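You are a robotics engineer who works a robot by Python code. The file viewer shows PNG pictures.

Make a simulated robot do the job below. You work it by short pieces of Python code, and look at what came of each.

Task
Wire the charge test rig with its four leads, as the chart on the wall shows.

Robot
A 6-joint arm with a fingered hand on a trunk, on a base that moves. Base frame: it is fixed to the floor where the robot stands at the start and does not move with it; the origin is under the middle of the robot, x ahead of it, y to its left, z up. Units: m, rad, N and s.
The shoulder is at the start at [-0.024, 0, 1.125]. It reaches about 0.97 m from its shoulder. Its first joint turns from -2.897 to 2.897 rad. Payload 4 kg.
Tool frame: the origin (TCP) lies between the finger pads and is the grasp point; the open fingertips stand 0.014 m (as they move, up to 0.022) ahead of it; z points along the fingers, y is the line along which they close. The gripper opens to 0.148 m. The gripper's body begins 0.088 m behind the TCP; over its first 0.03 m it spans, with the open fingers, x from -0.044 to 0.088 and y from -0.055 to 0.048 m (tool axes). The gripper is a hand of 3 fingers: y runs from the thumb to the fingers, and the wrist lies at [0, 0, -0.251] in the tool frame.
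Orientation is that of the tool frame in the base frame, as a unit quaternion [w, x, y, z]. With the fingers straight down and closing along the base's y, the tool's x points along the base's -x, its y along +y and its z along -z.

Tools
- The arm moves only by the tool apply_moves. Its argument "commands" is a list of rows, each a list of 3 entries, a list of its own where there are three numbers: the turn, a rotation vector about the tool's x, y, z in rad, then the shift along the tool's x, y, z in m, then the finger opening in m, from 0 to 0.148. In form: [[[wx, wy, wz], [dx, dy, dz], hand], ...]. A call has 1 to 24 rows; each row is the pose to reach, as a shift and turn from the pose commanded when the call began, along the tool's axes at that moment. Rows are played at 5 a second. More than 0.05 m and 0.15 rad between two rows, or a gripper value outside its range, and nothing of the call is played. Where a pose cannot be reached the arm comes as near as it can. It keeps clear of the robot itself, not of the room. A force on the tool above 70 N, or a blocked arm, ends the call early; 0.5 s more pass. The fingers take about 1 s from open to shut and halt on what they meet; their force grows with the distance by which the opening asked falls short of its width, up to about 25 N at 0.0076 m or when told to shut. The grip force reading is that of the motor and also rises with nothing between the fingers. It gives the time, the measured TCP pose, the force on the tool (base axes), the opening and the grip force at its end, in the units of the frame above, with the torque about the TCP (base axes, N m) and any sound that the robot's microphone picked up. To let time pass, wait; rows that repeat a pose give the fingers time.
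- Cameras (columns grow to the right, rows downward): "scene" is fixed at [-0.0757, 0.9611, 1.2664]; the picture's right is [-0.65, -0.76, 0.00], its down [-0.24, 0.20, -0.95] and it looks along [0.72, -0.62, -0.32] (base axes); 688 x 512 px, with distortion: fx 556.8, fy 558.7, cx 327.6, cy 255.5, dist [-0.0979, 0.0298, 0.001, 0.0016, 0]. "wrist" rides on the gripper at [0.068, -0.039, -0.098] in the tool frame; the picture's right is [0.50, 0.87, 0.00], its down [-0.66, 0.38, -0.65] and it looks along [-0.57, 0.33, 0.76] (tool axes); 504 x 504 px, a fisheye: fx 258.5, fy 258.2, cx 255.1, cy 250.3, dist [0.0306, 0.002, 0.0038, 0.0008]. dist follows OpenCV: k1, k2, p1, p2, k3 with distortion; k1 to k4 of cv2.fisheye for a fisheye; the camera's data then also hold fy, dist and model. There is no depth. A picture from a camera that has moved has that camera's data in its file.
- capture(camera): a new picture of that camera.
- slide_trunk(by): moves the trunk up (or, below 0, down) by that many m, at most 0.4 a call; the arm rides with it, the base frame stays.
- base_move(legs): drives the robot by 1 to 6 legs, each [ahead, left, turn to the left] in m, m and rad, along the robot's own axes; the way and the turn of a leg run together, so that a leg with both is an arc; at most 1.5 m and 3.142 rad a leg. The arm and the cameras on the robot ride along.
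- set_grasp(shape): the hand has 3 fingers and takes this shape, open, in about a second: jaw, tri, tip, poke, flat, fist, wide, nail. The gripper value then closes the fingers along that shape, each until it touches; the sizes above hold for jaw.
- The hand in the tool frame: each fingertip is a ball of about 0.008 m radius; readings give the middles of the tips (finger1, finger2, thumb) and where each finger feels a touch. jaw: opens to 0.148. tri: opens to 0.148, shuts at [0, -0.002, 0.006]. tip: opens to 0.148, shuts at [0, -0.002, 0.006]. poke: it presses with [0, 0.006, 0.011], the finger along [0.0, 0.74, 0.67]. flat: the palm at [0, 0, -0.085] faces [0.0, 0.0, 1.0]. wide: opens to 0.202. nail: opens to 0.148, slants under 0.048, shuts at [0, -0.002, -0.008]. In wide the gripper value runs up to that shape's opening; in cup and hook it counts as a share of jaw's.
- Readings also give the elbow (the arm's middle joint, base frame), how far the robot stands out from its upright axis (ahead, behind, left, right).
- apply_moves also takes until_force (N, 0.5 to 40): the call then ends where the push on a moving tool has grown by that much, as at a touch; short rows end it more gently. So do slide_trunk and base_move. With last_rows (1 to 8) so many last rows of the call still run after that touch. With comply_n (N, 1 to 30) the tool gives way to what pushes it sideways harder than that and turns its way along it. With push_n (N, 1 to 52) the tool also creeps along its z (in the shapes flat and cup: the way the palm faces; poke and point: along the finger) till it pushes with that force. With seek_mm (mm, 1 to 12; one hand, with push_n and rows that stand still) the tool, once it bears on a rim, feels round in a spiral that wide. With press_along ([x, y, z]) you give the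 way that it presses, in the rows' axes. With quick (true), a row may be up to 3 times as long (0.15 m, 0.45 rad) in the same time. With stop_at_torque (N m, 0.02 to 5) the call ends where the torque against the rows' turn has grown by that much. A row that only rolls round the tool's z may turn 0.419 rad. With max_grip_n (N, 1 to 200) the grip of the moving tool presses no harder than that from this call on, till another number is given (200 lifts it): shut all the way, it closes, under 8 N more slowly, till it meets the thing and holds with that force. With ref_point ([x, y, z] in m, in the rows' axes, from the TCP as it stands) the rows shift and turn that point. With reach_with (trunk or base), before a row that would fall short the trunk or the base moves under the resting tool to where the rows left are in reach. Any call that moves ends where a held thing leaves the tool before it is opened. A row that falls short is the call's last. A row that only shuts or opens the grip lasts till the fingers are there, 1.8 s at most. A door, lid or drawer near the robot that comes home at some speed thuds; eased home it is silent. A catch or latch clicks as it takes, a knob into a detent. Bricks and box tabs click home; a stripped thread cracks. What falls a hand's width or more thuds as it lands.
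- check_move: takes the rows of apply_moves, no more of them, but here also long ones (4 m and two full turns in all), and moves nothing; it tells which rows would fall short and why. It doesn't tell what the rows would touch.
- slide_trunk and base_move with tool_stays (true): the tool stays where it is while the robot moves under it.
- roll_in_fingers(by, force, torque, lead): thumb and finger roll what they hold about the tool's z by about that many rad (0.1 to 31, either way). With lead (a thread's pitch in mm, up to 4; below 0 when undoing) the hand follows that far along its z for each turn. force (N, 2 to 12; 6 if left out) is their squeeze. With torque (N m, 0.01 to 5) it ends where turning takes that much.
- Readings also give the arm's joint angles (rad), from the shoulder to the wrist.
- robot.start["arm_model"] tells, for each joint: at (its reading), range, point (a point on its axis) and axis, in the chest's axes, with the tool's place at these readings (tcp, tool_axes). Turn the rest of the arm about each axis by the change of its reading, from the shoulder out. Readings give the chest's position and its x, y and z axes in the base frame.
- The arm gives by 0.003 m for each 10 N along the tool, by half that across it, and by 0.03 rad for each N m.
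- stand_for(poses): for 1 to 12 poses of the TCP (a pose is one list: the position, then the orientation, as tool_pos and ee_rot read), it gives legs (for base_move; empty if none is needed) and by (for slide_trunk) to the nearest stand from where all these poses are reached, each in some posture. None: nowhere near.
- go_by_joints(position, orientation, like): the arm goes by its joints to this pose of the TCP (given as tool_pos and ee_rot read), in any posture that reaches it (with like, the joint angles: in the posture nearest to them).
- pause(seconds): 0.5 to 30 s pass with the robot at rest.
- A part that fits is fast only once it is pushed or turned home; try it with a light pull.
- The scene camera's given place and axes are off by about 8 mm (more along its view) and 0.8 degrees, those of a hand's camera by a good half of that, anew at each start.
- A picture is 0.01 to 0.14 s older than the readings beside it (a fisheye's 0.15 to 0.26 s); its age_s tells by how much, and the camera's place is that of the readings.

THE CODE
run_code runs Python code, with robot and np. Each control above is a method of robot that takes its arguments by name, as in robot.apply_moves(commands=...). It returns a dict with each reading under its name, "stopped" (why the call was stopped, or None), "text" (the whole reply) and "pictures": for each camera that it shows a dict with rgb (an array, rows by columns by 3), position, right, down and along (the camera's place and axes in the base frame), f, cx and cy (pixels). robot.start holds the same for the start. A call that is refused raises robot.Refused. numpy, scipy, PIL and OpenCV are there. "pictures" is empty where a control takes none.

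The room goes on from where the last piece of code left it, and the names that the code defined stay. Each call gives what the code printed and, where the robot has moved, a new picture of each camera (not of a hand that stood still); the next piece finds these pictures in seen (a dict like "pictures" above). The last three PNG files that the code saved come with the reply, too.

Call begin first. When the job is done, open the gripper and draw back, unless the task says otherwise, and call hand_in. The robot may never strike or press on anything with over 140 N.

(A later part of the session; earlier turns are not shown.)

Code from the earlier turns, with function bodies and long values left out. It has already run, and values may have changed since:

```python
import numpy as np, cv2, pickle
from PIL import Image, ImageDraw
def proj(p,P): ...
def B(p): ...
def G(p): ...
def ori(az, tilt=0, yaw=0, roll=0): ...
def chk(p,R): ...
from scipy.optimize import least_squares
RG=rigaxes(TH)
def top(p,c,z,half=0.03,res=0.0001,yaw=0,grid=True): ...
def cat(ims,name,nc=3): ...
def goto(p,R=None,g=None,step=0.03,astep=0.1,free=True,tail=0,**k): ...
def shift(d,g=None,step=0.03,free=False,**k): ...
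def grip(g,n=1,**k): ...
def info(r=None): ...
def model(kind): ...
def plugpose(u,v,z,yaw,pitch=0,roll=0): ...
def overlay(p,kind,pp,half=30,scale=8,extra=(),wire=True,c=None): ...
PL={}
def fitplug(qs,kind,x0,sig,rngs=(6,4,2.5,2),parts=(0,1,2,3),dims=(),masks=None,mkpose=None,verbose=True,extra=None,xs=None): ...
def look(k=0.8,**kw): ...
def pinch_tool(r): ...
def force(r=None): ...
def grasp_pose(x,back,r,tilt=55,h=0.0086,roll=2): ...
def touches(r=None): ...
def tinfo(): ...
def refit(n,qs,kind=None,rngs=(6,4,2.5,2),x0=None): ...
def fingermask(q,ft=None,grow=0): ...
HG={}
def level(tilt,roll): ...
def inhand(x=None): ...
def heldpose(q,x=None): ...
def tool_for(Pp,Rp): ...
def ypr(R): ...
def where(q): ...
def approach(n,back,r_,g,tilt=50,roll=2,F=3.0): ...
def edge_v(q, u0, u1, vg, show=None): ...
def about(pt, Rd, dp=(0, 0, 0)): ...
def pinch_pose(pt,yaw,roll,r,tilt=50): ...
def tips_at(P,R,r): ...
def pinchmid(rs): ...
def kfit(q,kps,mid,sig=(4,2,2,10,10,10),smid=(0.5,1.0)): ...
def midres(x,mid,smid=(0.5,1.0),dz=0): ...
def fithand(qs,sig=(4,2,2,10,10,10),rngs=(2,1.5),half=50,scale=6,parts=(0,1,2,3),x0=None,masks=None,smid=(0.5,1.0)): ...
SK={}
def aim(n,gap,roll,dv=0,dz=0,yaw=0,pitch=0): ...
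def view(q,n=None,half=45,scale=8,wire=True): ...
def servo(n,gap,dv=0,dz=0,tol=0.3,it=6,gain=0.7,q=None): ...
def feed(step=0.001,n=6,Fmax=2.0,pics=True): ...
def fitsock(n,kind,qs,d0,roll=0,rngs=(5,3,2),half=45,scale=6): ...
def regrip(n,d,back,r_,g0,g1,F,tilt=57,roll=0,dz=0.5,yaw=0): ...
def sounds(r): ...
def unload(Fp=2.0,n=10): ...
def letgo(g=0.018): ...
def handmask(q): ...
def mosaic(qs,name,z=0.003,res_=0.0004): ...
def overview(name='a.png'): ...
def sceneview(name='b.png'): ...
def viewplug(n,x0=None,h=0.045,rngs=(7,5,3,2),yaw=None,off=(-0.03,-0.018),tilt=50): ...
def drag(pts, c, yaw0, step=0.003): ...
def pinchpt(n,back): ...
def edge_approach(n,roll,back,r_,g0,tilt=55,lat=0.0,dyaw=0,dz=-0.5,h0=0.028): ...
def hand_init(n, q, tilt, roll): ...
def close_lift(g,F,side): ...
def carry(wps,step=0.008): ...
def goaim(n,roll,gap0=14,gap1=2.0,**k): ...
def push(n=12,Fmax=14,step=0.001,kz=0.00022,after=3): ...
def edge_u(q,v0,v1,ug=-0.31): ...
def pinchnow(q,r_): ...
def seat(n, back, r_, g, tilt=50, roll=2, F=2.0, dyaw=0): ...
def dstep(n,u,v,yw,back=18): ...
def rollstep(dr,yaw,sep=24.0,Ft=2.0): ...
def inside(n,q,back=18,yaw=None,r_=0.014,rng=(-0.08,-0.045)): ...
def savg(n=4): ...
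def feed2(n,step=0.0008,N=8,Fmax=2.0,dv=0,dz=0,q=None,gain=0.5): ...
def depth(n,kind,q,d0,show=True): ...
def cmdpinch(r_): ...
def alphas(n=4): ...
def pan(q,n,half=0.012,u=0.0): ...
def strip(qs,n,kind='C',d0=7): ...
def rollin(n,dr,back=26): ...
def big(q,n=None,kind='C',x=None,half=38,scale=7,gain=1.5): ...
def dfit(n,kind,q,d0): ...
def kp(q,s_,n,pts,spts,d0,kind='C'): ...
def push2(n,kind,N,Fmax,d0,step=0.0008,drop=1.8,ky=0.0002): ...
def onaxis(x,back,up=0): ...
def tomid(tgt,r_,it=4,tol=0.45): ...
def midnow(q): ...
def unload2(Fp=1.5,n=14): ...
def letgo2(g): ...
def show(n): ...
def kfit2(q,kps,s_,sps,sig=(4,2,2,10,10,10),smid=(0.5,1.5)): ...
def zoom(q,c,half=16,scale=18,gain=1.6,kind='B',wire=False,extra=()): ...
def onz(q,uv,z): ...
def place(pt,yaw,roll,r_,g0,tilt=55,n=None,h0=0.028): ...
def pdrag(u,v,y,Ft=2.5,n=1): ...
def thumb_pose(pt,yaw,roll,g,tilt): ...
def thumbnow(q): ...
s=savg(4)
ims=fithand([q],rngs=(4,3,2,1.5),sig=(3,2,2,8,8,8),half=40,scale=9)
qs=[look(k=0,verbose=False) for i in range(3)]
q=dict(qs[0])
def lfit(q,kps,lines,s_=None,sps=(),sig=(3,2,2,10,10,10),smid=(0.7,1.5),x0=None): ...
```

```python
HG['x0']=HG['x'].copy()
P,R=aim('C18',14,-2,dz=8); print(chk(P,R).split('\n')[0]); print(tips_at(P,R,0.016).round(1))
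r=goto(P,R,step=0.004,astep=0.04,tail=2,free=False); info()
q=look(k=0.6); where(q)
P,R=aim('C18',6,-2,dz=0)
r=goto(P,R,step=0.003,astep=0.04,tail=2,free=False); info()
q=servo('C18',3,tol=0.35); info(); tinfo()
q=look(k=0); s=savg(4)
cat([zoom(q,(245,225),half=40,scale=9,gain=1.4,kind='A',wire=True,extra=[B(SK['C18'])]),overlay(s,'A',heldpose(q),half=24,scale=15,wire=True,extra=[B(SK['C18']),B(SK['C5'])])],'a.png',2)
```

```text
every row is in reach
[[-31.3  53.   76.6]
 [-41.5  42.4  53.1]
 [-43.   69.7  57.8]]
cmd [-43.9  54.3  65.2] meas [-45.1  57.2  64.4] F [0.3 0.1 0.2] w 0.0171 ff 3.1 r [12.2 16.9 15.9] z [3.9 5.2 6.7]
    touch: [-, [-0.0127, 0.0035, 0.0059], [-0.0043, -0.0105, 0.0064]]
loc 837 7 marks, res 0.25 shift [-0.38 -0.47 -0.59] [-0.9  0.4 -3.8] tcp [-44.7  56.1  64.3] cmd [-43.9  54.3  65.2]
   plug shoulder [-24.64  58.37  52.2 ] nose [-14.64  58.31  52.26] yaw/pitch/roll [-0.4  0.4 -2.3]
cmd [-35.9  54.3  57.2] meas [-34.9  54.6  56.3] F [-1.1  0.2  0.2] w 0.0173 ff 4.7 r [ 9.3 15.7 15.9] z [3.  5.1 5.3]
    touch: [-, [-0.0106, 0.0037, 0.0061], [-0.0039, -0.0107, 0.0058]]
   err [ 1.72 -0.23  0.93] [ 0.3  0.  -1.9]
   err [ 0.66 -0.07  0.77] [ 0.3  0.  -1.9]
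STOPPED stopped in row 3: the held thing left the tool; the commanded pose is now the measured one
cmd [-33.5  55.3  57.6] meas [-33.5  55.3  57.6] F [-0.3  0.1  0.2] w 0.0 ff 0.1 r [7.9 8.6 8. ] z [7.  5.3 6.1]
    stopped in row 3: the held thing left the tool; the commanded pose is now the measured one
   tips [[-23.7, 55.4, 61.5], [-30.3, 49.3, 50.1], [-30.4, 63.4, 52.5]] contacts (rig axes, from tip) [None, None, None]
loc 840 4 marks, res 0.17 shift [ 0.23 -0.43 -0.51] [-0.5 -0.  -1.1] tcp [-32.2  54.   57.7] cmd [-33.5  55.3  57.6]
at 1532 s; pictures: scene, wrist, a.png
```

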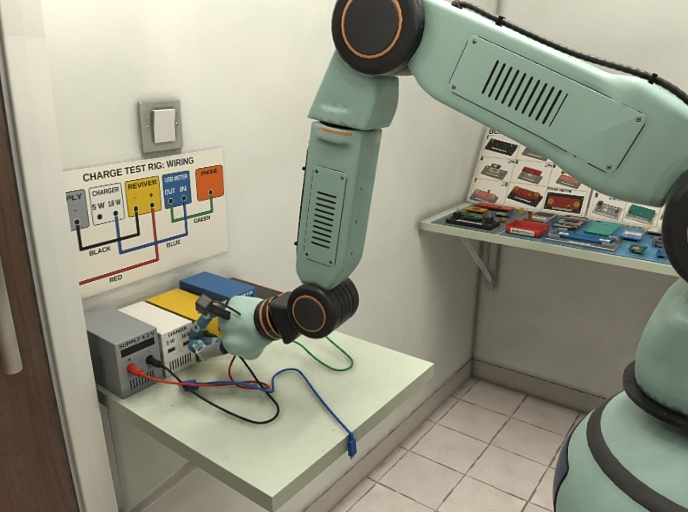

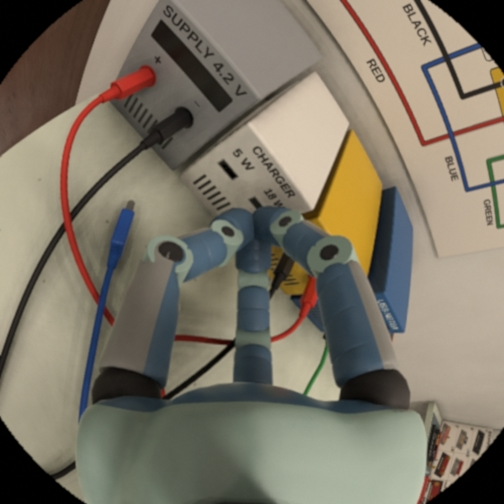

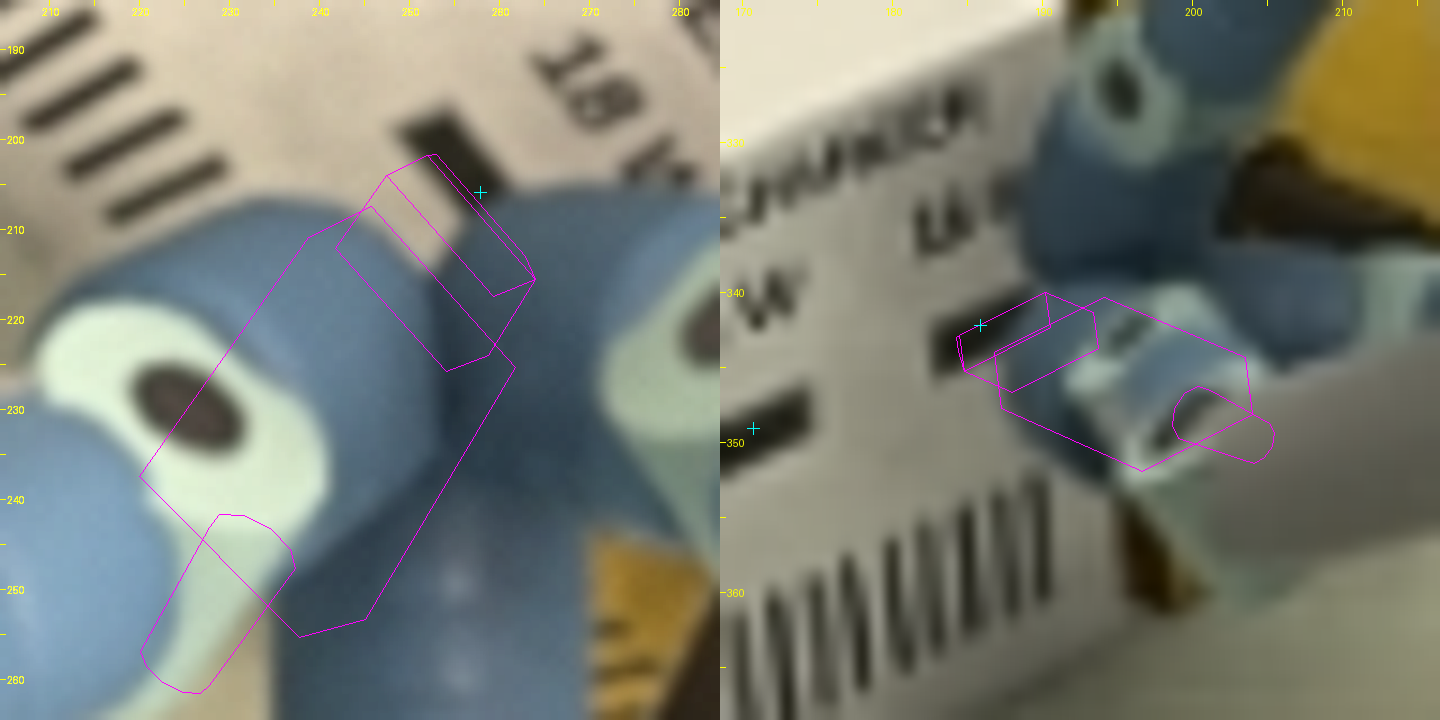

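```python
r=shift((-0.012,0,0.012),step=0.005,tail=0)
r=goto(B((-0.09,0.05,0.11)),ori(30,52,0,0),g=0.02,step=0.015,astep=0.08,tail=2)
qa=look()
r=goto(B((-0.19,0.03,0.12)),ori(30,45,0,0),g=0.02,step=0.02,astep=0.08,tail=2)
qb=look(); s=savg(3)
cat([top(qa,(-0.14,0.06),0.004,half=0.14,res=0.0004),top(qb,(-0.14,0.06),0.004,half=0.14,res=0.0004)],'a.png',2)
Image.fromarray(s['rgb'][300:480,110:390]).resize((1400,900),Image.BICUBIC).save('b.png')
```

```text
loc 845 10 marks, res 0.10 shift [-1.31 -1.22 -0.01] [-0.9  0.  -0.6] tcp [-90.8  48.  110.2] cmd [-89.9  49.8 109.9]
loc 846 13 marks, res 0.09 shift [ 0.24  0.3  -0.61] [0.4 0.5 0.2] tcp [-189.1   30.3  121.7] cmd [-189.8   30.3  120.7]
at 1538 s; pictures: scene, wrist, a.png, b.png
```

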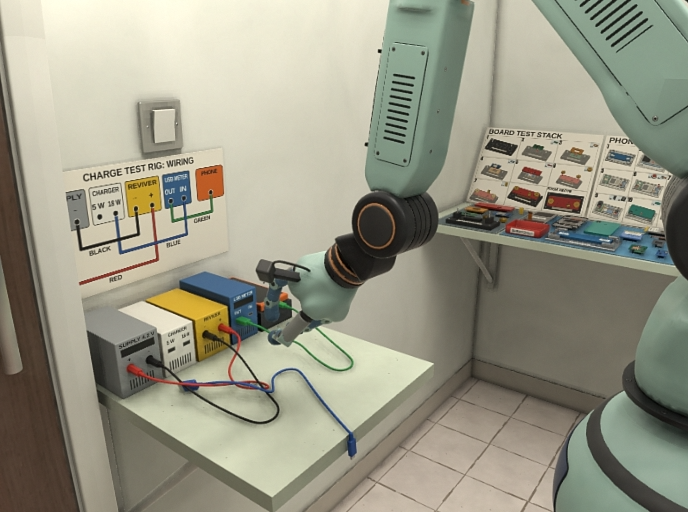

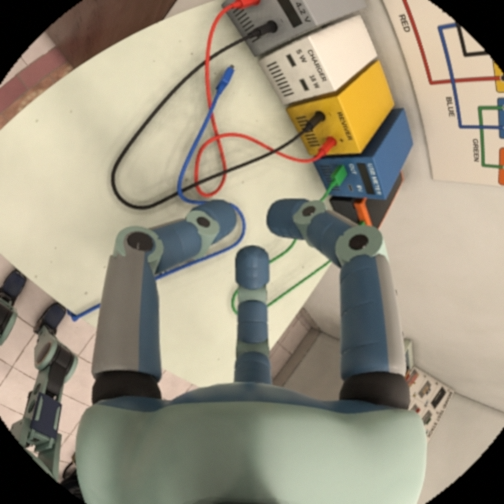

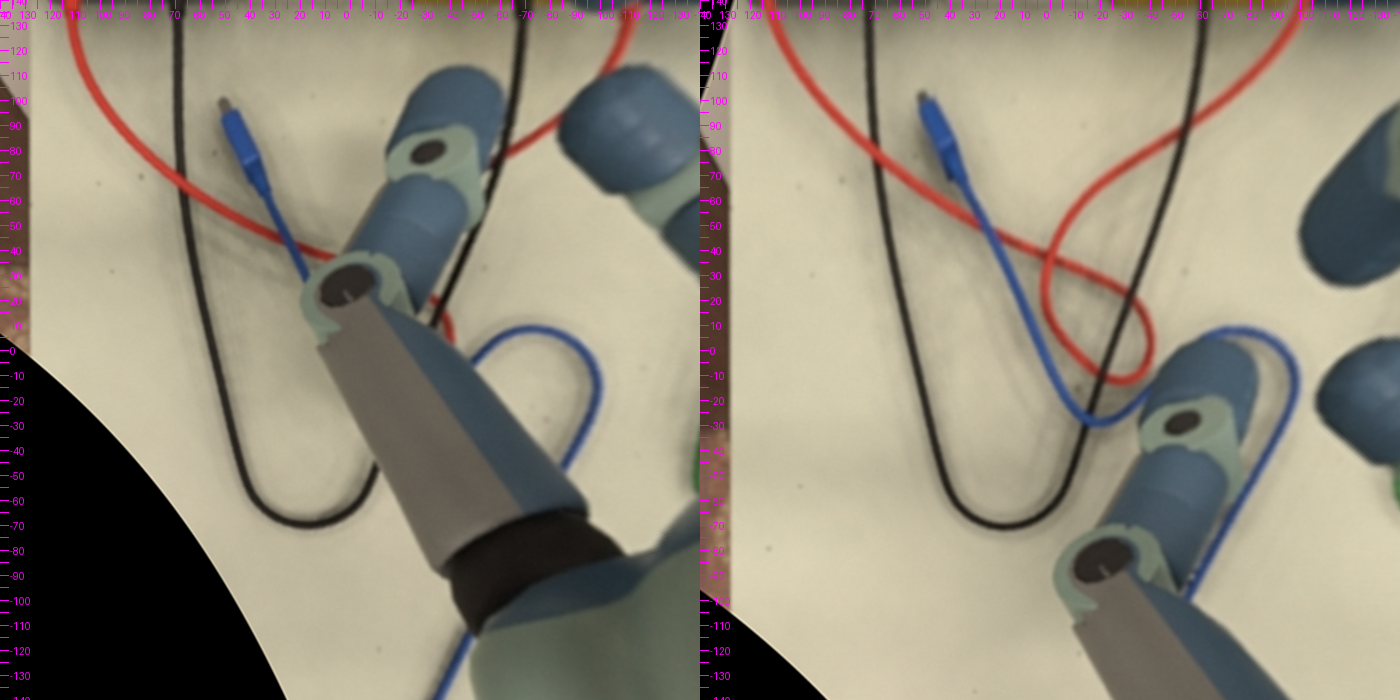

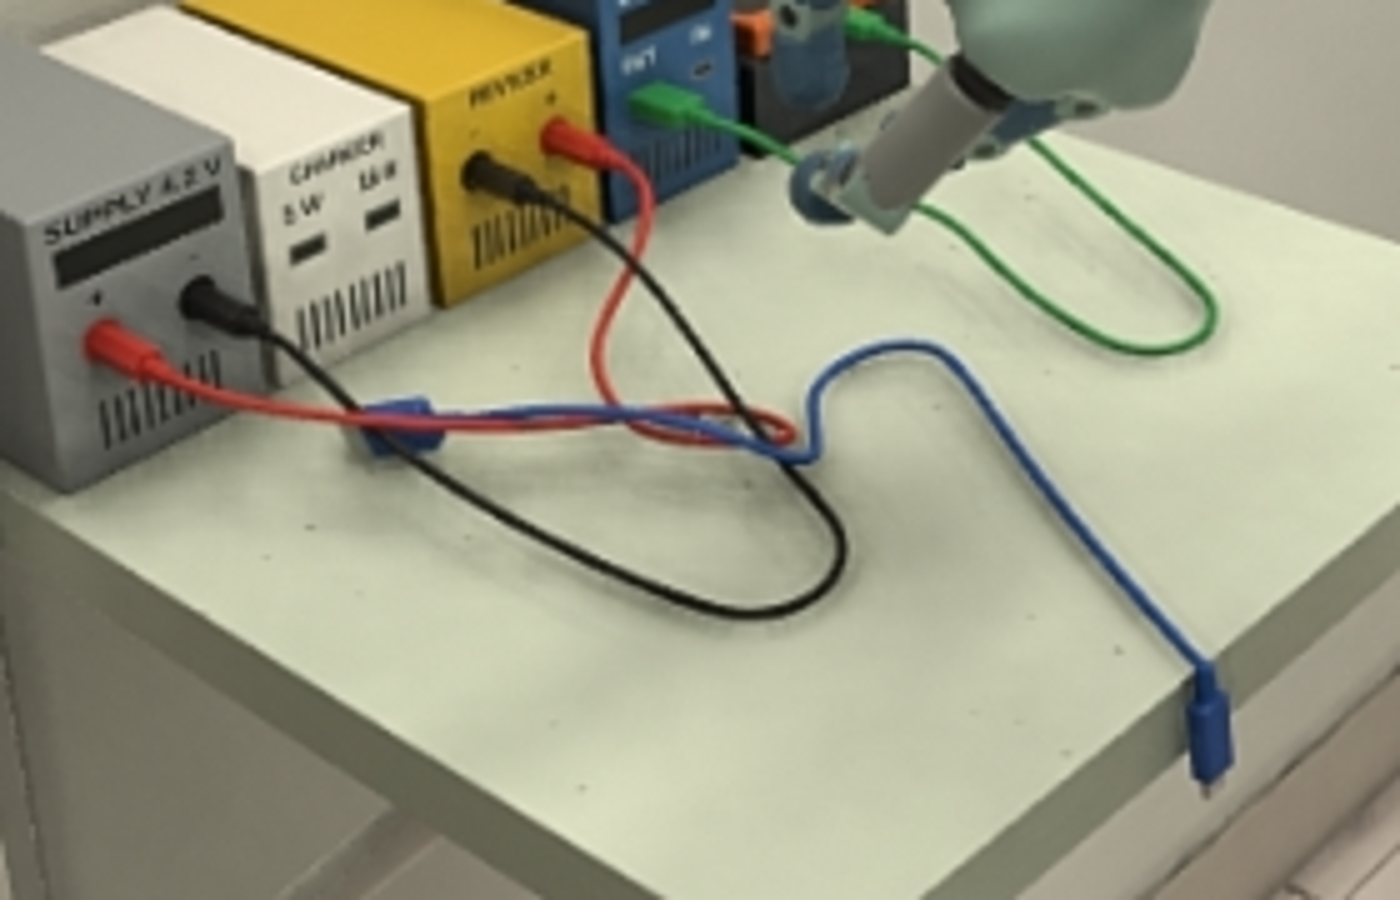

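```python
r=goto(B((-0.105,0.07,0.085)),ori(30,45,15,0),g=0.02,step=0.015,astep=0.08,tail=2)
q=look(); s=savg(4); print(np.round(r['joint angles'],2))
x=fitplug([q],'A',[-44,108,8,23,-8,-80],(8,8,3,15,10,30),rngs=(8,6,4,3,2))
cat([np.clip(overlay(q,'A',plugpose(*x),half=40,scale=9)*1.3,0,255).astype(np.uint8),overlay(s,'A',plugpose(*x),half=24,scale=15)],'a.png',2)
```

```text
loc 850 10 marks, res 0.10 shift [ 0.55 -0.83 -0.47] [-0.4  0.5 -1.3] tcp [-104.    70.8   83.2] cmd [-104.7   70.6   84.6]
[-0.12  0.67  0.    2.13 -0.19 -0.54  1.1 ]
fit [ -48.19  107.81    6.79    9.62  -40.65 -118.19] n [53] med res px 0.27
at 1540 s; pictures: scene, wrist, a.png
```

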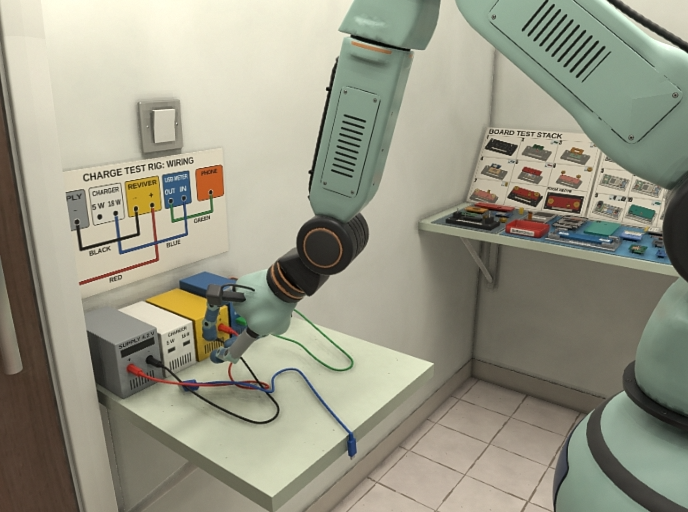

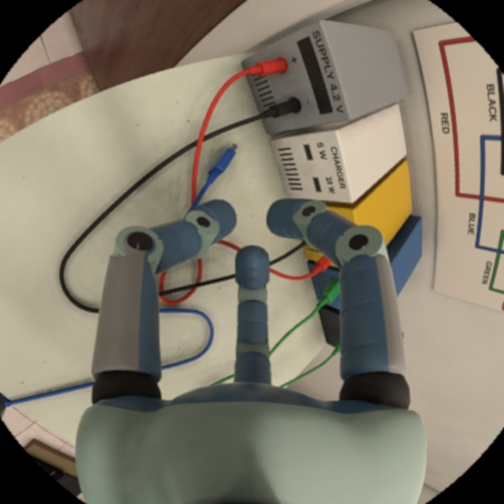

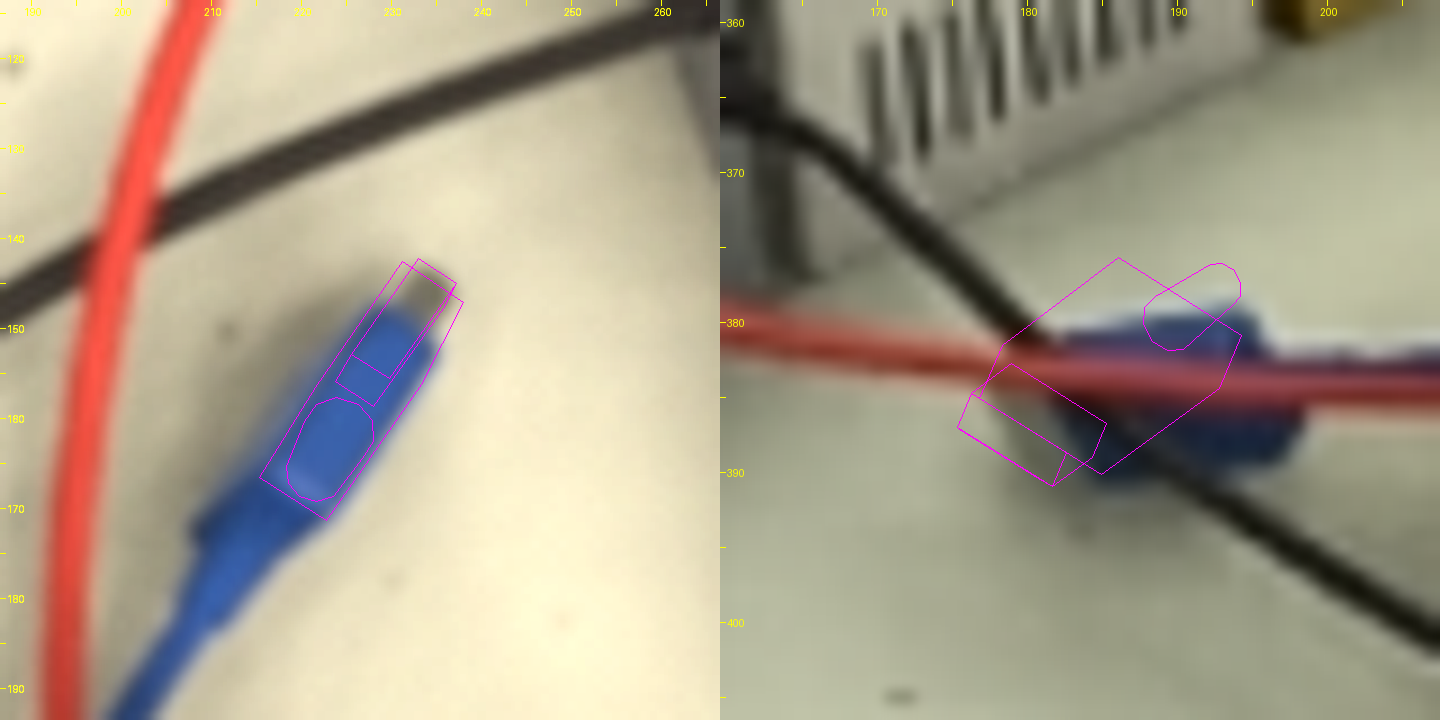

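```python
def wfit(obs,x0,sig):
    x0=np.array(x0,float)
    def f(x):
        P,R=plugpose(*x)
        return np.concatenate([(proj(c,P+R@np.array(X,float)/1000)-uv)/w for c,X,uv,w in obs]+[(x-x0)/np.array(sig)])
    s_=least_squares(f,x0); print('wfit',s_.x.round(1),s_.fun.round(1)); return s_.x
x=wfit([(q,(0,-7.5,0),(231,150.5),1),(q,(-23.1,-7.5,0),(218.5,167.5),1),(q,(-23.1,7.5,0),(211,173.5),1.5),(q,(-33.1,0,0),(208.5,182),1),
 (s,(-23.1,-7.5,0),(194,380),1),(s,(-23.1,7.5,0),(197.5,387.5),1),(s,(0,7.5,0),(186,390),1),(s,(0,-7.5,0),(182.5,381.7),1)],[-44,108,8,23,-8,-110],(10,10,1.5,15,10,30))
PL['bA']=x
cat([np.clip(overlay(q,'A',plugpose(*x),half=40,scale=9)*1.3,0,255).astype(np.uint8),overlay(s,'A',plugpose(*x),half=24,scale=15)],'a.png',2)
P_,R_=plugpose(*x); print(G(P_+R_@[-0.013,0,0])*1000, (RG.T@R_).round(2))
```

```text
wfit [ -52.8  107.4    8.4   20.3  -17.7 -102.7] [ 0.6 -0.7  0.6  0.7 -1.1  1.9 -0.3 -0.7 -0.4  0.4  0.7  0.4 -0.1 -0.4 -1.2  0.4 -0.9 -0.1  0.2 -0.2 -1.   0.2]
[-64.4048 103.1354  12.3001] [[ 0.89 -0.2  -0.4 ]
 [ 0.33 -0.31  0.89]
 [-0.3  -0.93 -0.21]]
at 1540 s; pictures: a.png
```

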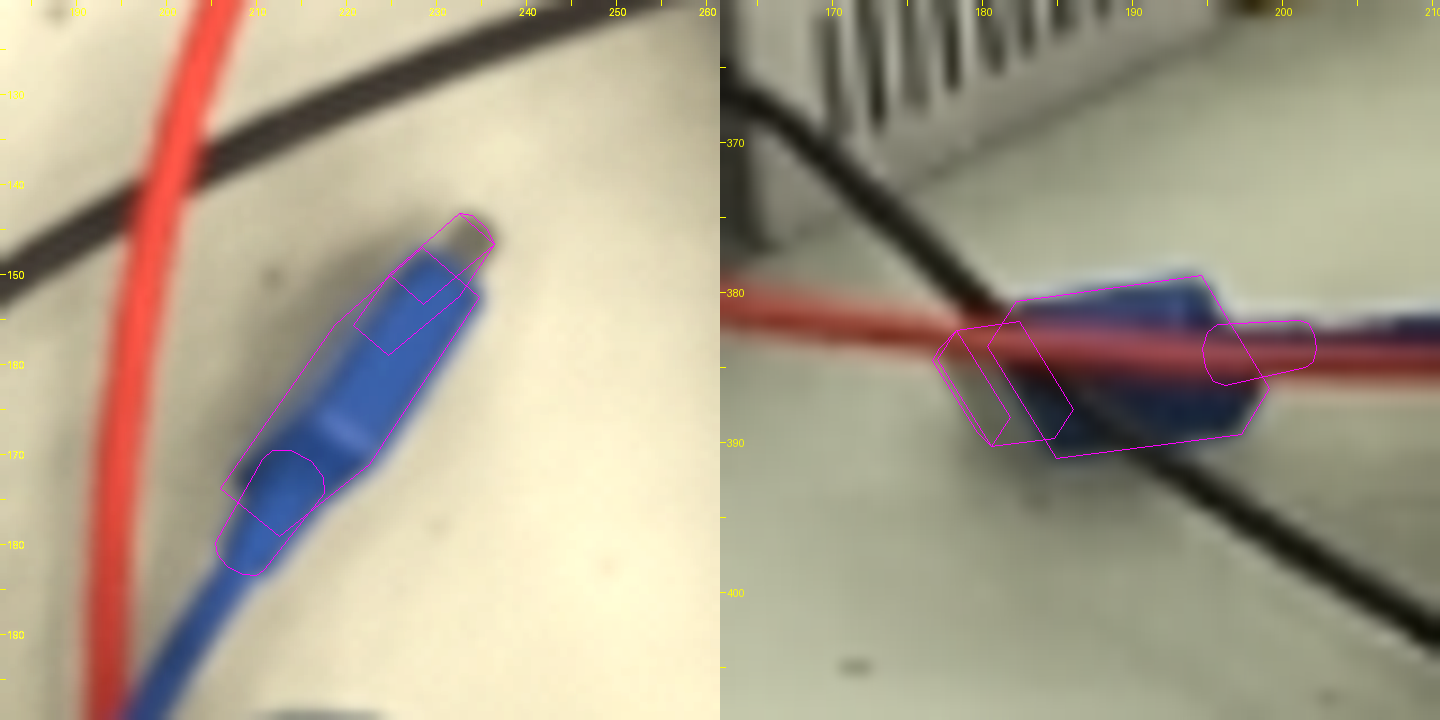

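```python
P_,R_=plugpose(*PL['bA']); pt=G(P_+R_@[-0.016,-0.002,0])*1000; print(pt)
P,R=pinch_pose(pt,18,5,0.0113,tilt=42); print(chk(P,R).split('\n')[0]); print(tips_at(P,R,0.017).round(1))
r=goto(P+[0,0,0.025],R,g=0.018,step=0.01,astep=0.06,tail=2,free=False); info()
q=look(k=0.7)
for h in (0.014,0.007,0.002):
    r=goto(P+[0,0,h],R,step=0.003,tail=2,free=False); info()
    if np.linalg.norm(force())>2 or r['stopped']: break
q=look(k=0); tinfo(); s=savg(3); print(pinchnow(q,0.0113))
cat([np.clip(overlay(q,'A',plugpose(*PL['bA']),half=50,scale=7)*1.3,0,255).astype(np.uint8),overlay(s,'A',plugpose(*PL['bA']),half=35,scale=10)],'a.png',2)
```

```text
[-66.6831 102.7603  15.0693]
every row is in reach
[[-50.3 106.7  30.2]
 [-64.2  88.3  11.9]
 [-73.3 116.2  14.5]]
cmd [-66.3 102.1  48.3] meas [-68.4 102.7  48.2] F [-0.3  0.3 -0.1] w 0.0181 ff 0.0 r [17.4 16.7 17.6] z [6.4 6.  6.2]
loc 855 3 marks, res 0.13 shift [ 0.65 -0.53 -0.04] [ 0.6  0.3 -0.8] tcp [-67.1 101.1  48.8] cmd [-66.3 102.1  48.3]
cmd [-66.3 102.1  37.3] meas [-66.4 103.8  37.2] F [-0.5 -0.2 -0.3] w 0.0181 ff 0.1 r [17.4 16.7 17.6] z [6.4 6.  6.2]
cmd [-66.3 102.1  30.3] meas [-66.7 102.7  29.4] F [0.1 0.8 1.1] w 0.0181 ff 0.0 r [17.4 16.7 17.6] z [6.4 6.  6.2]
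cmd [-66.3 102.1  25.3] meas [-67.5 104.   24.8] F [ 0.5 -0.1  0.1] w 0.0171 ff 0.5 r [11.2 12.4 13.4] z [3.5 4.1 4.8]
loc 856 5 marks, res 0.24 shift [ 0.21 -0.83 -0.59] [-0.3  0.5 -1.7] tcp [-66.4 102.8  24.5] cmd [-66.3 102.1  25.3]
   tips [[-57.4, 107.3, 29.7], [-65.7, 93.7, 17.0], [-73.0, 115.1, 17.9]] contacts (rig axes, from tip) [None, None, None]
[-66.8663 103.3987  16.2578]
at 1546 s; pictures: scene, wrist, a.png
```

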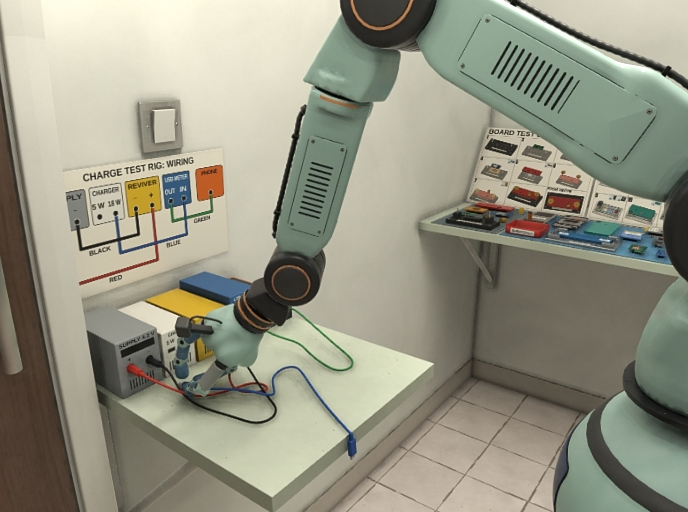

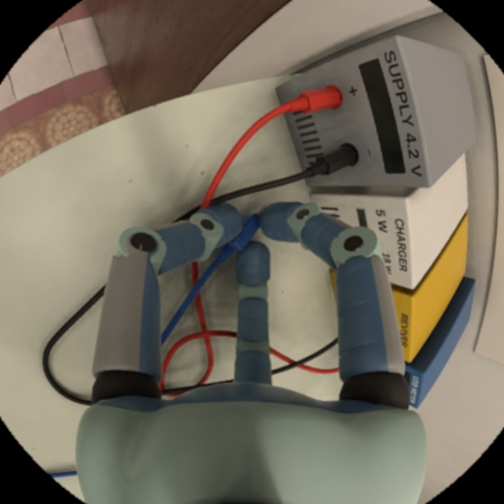

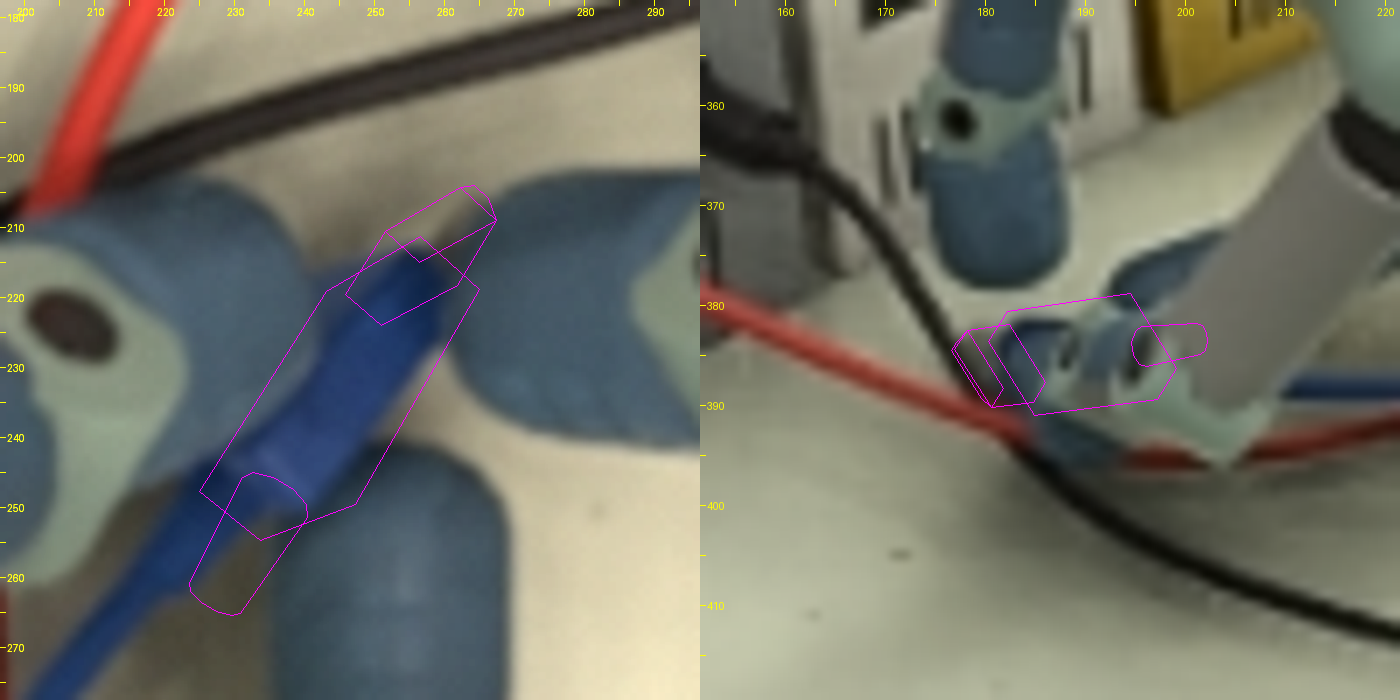

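```python
r=shift((-0.001,0.0005,0),g=0.016,tail=3); info()
for i in range(4):
    r=shift((0,0,-0.0015),tail=2); info()
    if force()[2]>1.8: break
q=look(k=0); tinfo(); print(pinchnow(q,0.0113))
cat([zoom(q,(246,230),half=45,scale=8,gain=1.5,kind='A')],'a.png',1)
```

```text
cmd [-67.3 102.6  25.3] meas [-68.1 103.8  25.1] F [0.2 0.1 0.2] w 0.0169 ff 0.0 r [16.2 15.7 16.1] z [5.9 4.7 6. ]
cmd [-67.3 102.6  23.8] meas [-68.3 105.3  22.8] F [ 0.4 -0.1  0.4] w 0.0174 ff 0.0 r [16.2 15.7 16.1] z [5.9 4.7 6. ]
cmd [-67.3 102.6  22.3] meas [-67.3 104.   22. ] F [ 0.1 -0.   0.6] w 0.0148 ff 0.1 r [16.2 15.6 16.1] z [5.9 5.8 7.6]
cmd [-67.3 102.6  20.8] meas [-67.4 104.5  20.7] F [0.2 0.1 0.3] w 0.0165 ff 0.1 r [16.2 15.6 15.5] z [5.9 5.8 6.7]
cmd [-67.3 102.6  19.3] meas [-68.2 104.9  20.4] F [0.6 0.2 0.8] w 0.0165 ff 0.1 r [16.2 16.7 15.5] z [5.9 5.6 6.7]
    touch: [-, [-0.021, 0.0073, 0.0111], -]
loc 860 7 marks, res 0.14 shift [ 0.04 -0.79 -0.92] [-1.1  0.2 -1.2] tcp [-67.9 103.1  19.6] cmd [-67.3 102.6  19.3]
   tips [[-52.8, 109.3, 26.8], [-66.0, 91.2, 9.6], [-74.0, 117.9, 11.3]] contacts (rig axes, from tip) [None, [-0.7, -1.7, -8.6], None]
[-68.3524 103.7207  11.4004]
at 1550 s; pictures: scene, wrist, a.png
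```

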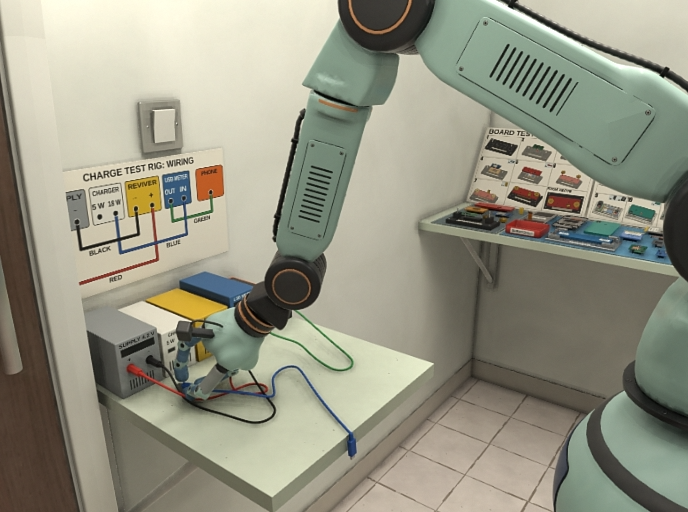

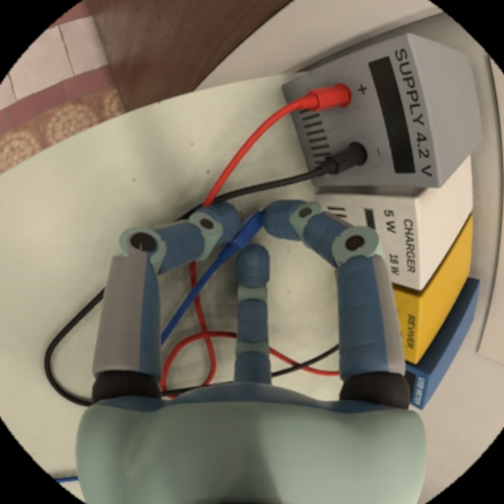

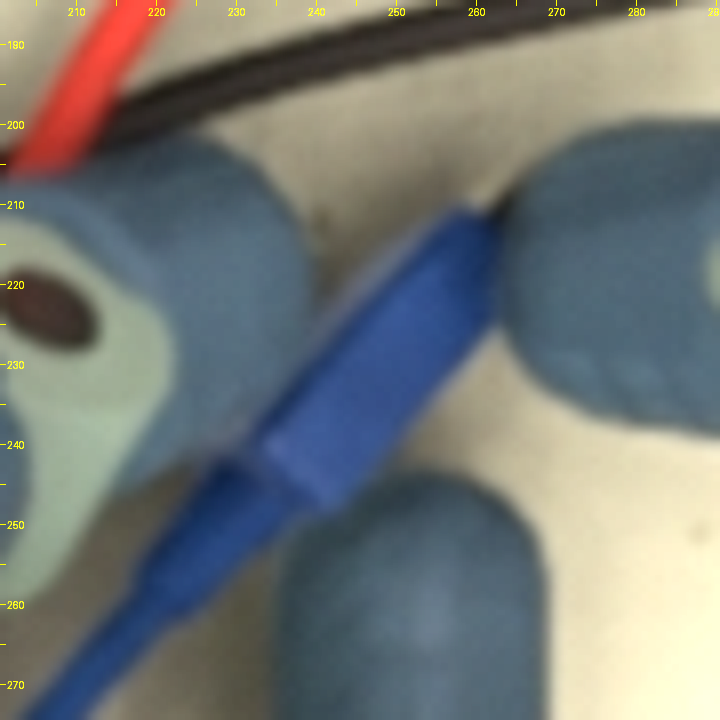

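```python
r=grip(0.001,7,max_grip_n=4); info(); tinfo()
qa=look(k=0,verbose=False)
r=shift((0,0,0.008),step=0.002,tail=2); info(); tinfo()
r=shift((-0.008,-0.006,0.025),step=0.004,tail=2); info(); tinfo()
q=look(k=0.5)
cat([zoom(x,(246,230),half=45,scale=7,gain=1.5,kind='A') for x in (qa,q)],'a.png',2)
```

```text
cmd [-67.3 102.6  19.3] meas [-68.3 104.9  20.5] F [-0.1 -0.1  0.8] w 0.0072 ff 3.0 r [11.4 12.2 10.9] z [5.6 6.1 6.3]
    touch: [[0.0068, 0.004, 0.0118], [-0.0084, 0.0008, 0.006], [-0.0027, -0.0042, 0.0042]]
   tips [[-56.3, 107.7, 23.8], [-64.6, 95.1, 11.7], [-71.3, 114.5, 13.1]] contacts (rig axes, from tip) [[1.1, 1.7, -6.9], [-3.4, 5.5, -0.7], [1.6, -7.2, 1.6]]
cmd [-67.3 102.6  27.3] meas [-67.1 104.5  26.9] F [-0.4 -0.2  0.2] w 0.0067 ff 3.6 r [11.4 12.2 10.5] z [5.6 6.1 5.6]
    touch: [[0.0068, 0.0047, 0.0118], [-0.0082, 0.0008, 0.0064], [-0.0031, -0.005, 0.0059]]
   tips [[-55.2, 107.3, 30.2], [-63.5, 94.8, 18.1], [-70.8, 113.1, 19.5]] contacts (rig axes, from tip) [[1.5, 1.2, -6.7], [-3.1, 5.8, -0.9], [2.6, -5.3, -0.1]]
cmd [-75.3  96.6  52.3] meas [-76.3  98.6  51.4] F [-0.  -0.  -0.4] w 0.0067 ff 4.1 r [11.4 12.2 10.5] z [5.6 6.1 5.6]
    touch: [[0.0064, 0.0047, 0.0116], [-0.0077, 0.0006, 0.0061], [-0.0033, -0.0055, 0.0065]]
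   tips [[-64.4, 101.5, 54.7], [-72.7, 88.9, 42.6], [-79.9, 107.2, 44.0]] contacts (rig axes, from tip) [[1.2, 0.8, -6.8], [-3.2, 6.2, -0.4], [2.6, -4.9, -0.8]]
loc 862 5 marks, res 0.14 shift [ 0.47 -0.13  0.31] [-0.2 -0.1 -1.3] tcp [-75.1  97.3  51.8] cmd [-75.3  96.6  52.3]
at 1556 s; pictures: scene, wrist, a.png
```

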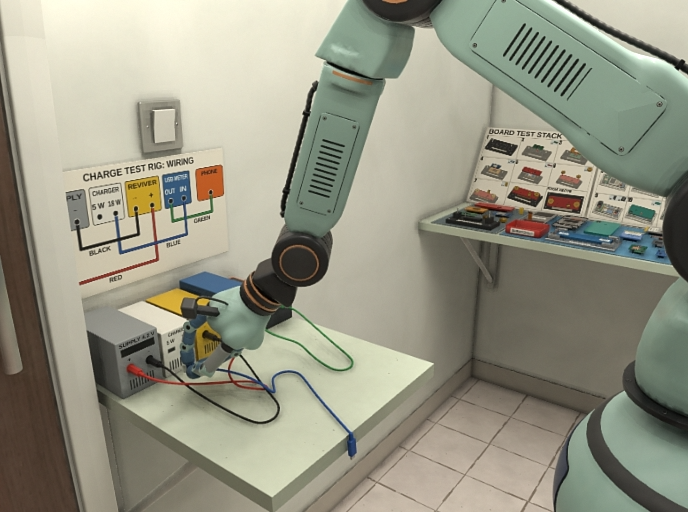

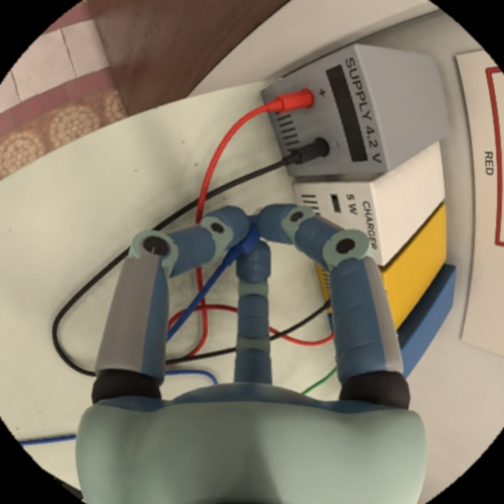

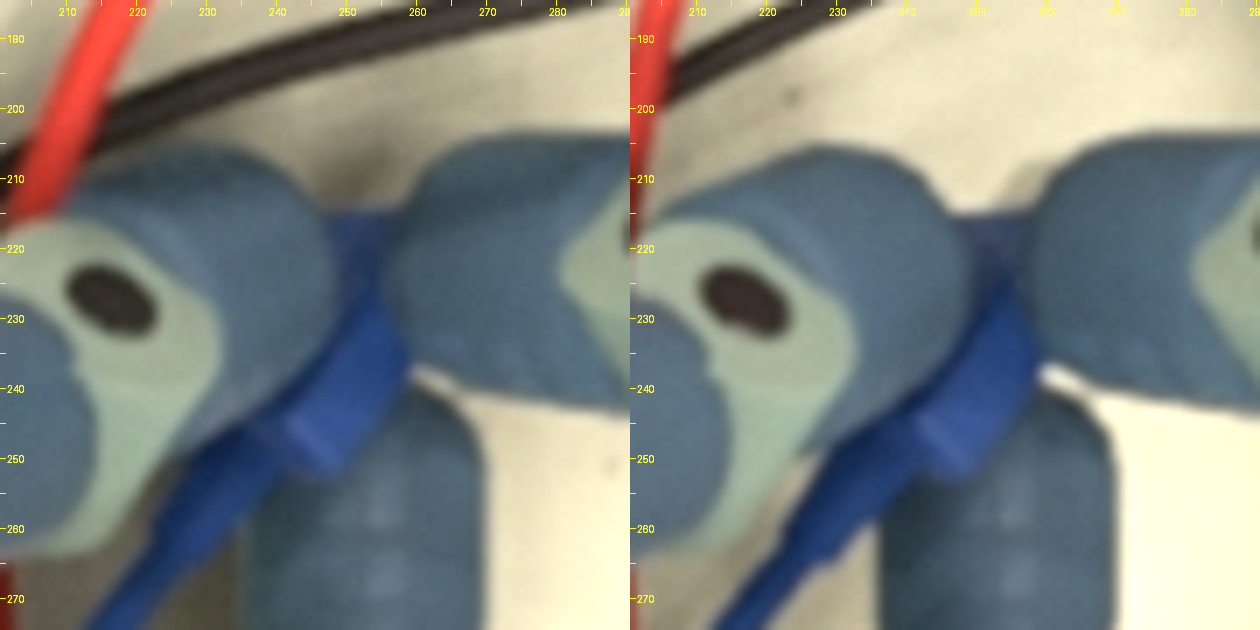

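```python
ss=[]
for wp in [((-0.088,0.07,0.095),ori(30,45,5,3)),((-0.10,0.0,0.11),ori(30,45,-15,0)),((-0.145,-0.07,0.105),ori(30,45,-45,0)),((-0.20,-0.11,0.085),ori(30,45,-80,0)),((-0.24,-0.13,0.06),ori(30,45,-110,0)),((-0.255,-0.14,0.04),ori(30,45,-132,0))]:
    ok=carry([wp])
    s=savg(1); ss.append(np.array(Image.fromarray(s['rgb'][300:480,170:440]).resize((540,360),Image.BICUBIC)))
    if not ok: break
q=look(k=0,verbose=False); tinfo()
cat(ss,'b.png',3); cat([zoom(q,(246,230),half=45,scale=7,gain=1.5,kind='A')],'a.png',1)
```

```text
carry (-0.088, 0.07, 0.095) F [-0.2  0.9 -0.7] ff 4.0 [11.4 12.1 10.5] [1, 1, 1]
carry (-0.1, 0.0, 0.11) F [ 0.3 -0.1 -0.1] ff 4.1 [11.4 12.1 10.5] [1, 1, 1]
carry (-0.145, -0.07, 0.105) F [-0.9  0.2 -0.5] ff 3.8 [10.7 12.1 10.5] [1, 1, 1]
carry (-0.2, -0.11, 0.085) F [ 0.1 -0.5 -0.7] ff 3.0 [10.7 12.5 10.7] [1, 1, 1]
carry (-0.24, -0.13, 0.06) F [ 1.1 -1.1  0.5] ff 2.8 [10.7 12.5 10.7] [1, 1, 1]
carry (-0.255, -0.14, 0.04) F [-1.2  0.1 -0.1] ff 3.4 [10.7 12.5 10.7] [1, 1, 1]
   tips [[-263.8, -149.7, 44.7], [-263.7, -134.3, 32.0], [-249.3, -147.7, 32.6]] contacts (rig axes, from tip) [[2.0, 2.3, -7.9], [4.1, -3.5, 0.4], [-5.1, 3.7, -0.1]]
at 1570 s; pictures: scene, wrist, b.png, a.png
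```

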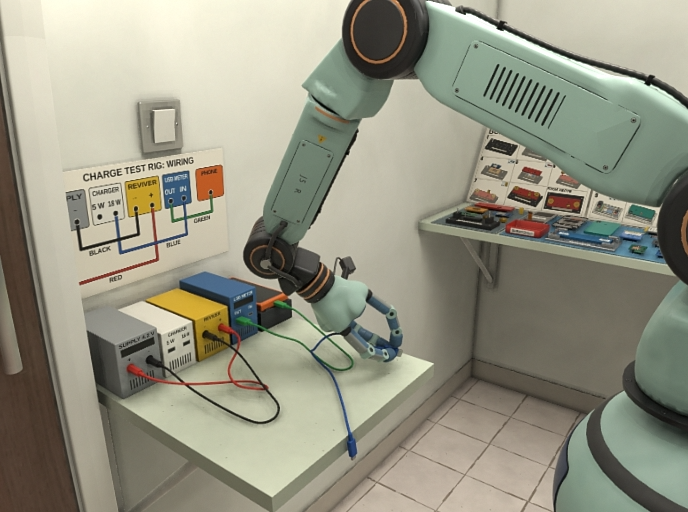

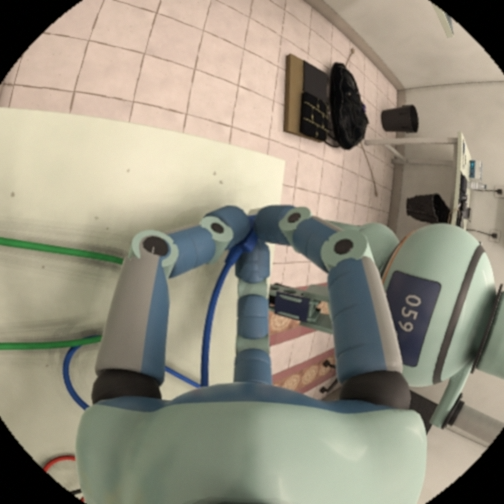

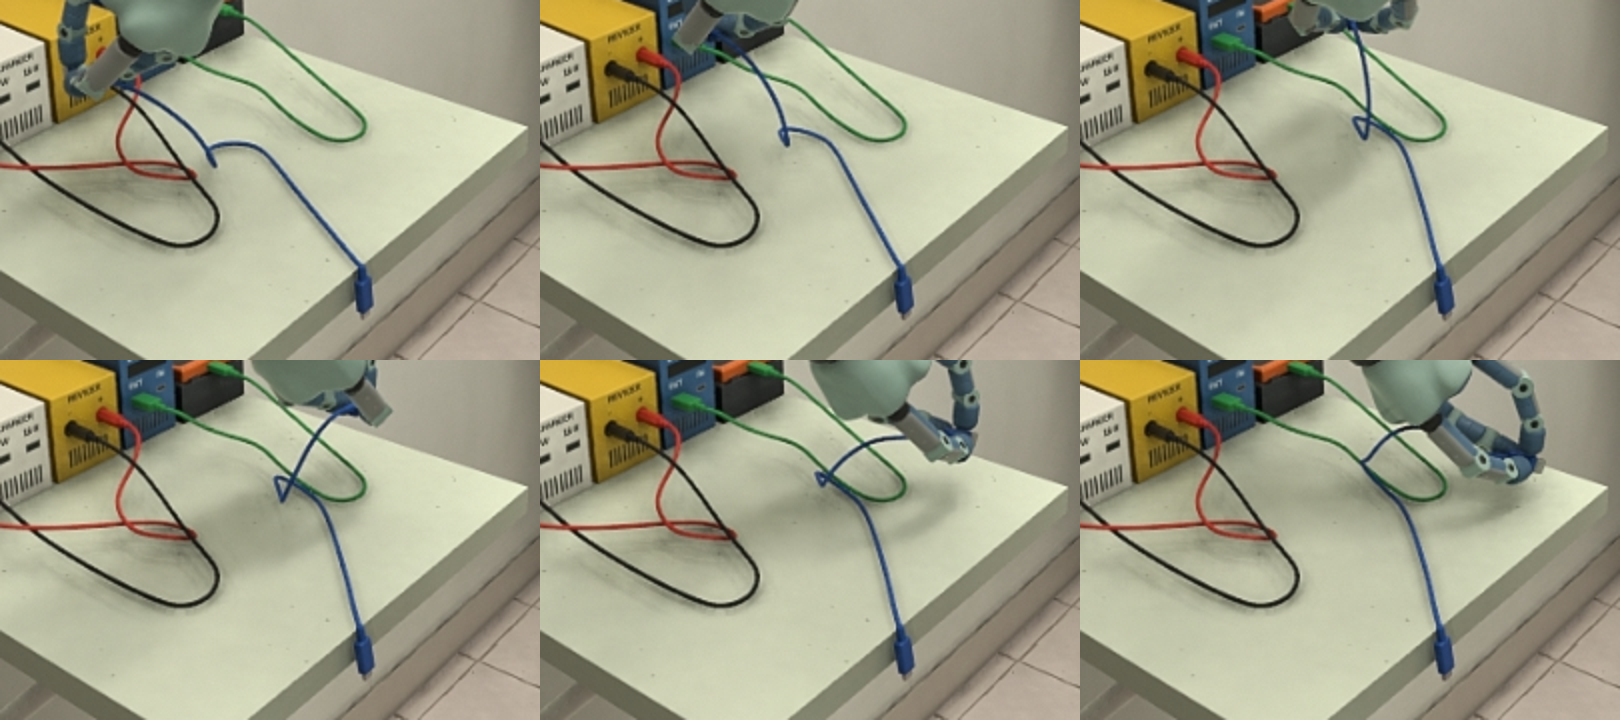

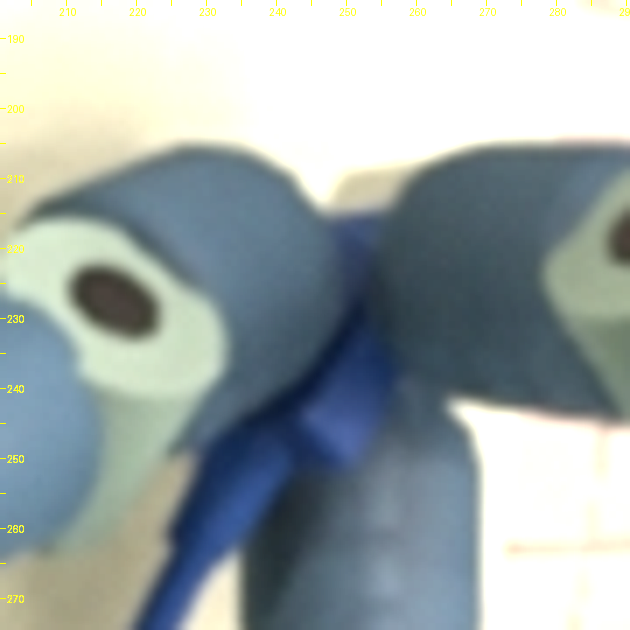

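```python
s=savg(6)
Image.fromarray(s['rgb'][310:410,285:420]).resize((1350,1000),Image.BICUBIC).save('b.png')
Image.fromarray(q['rgb'][240:480,30:270]).resize((960,960),Image.BICUBIC).save('a.png')
```

```text
at 1570 s; pictures: b.png, a.png
```

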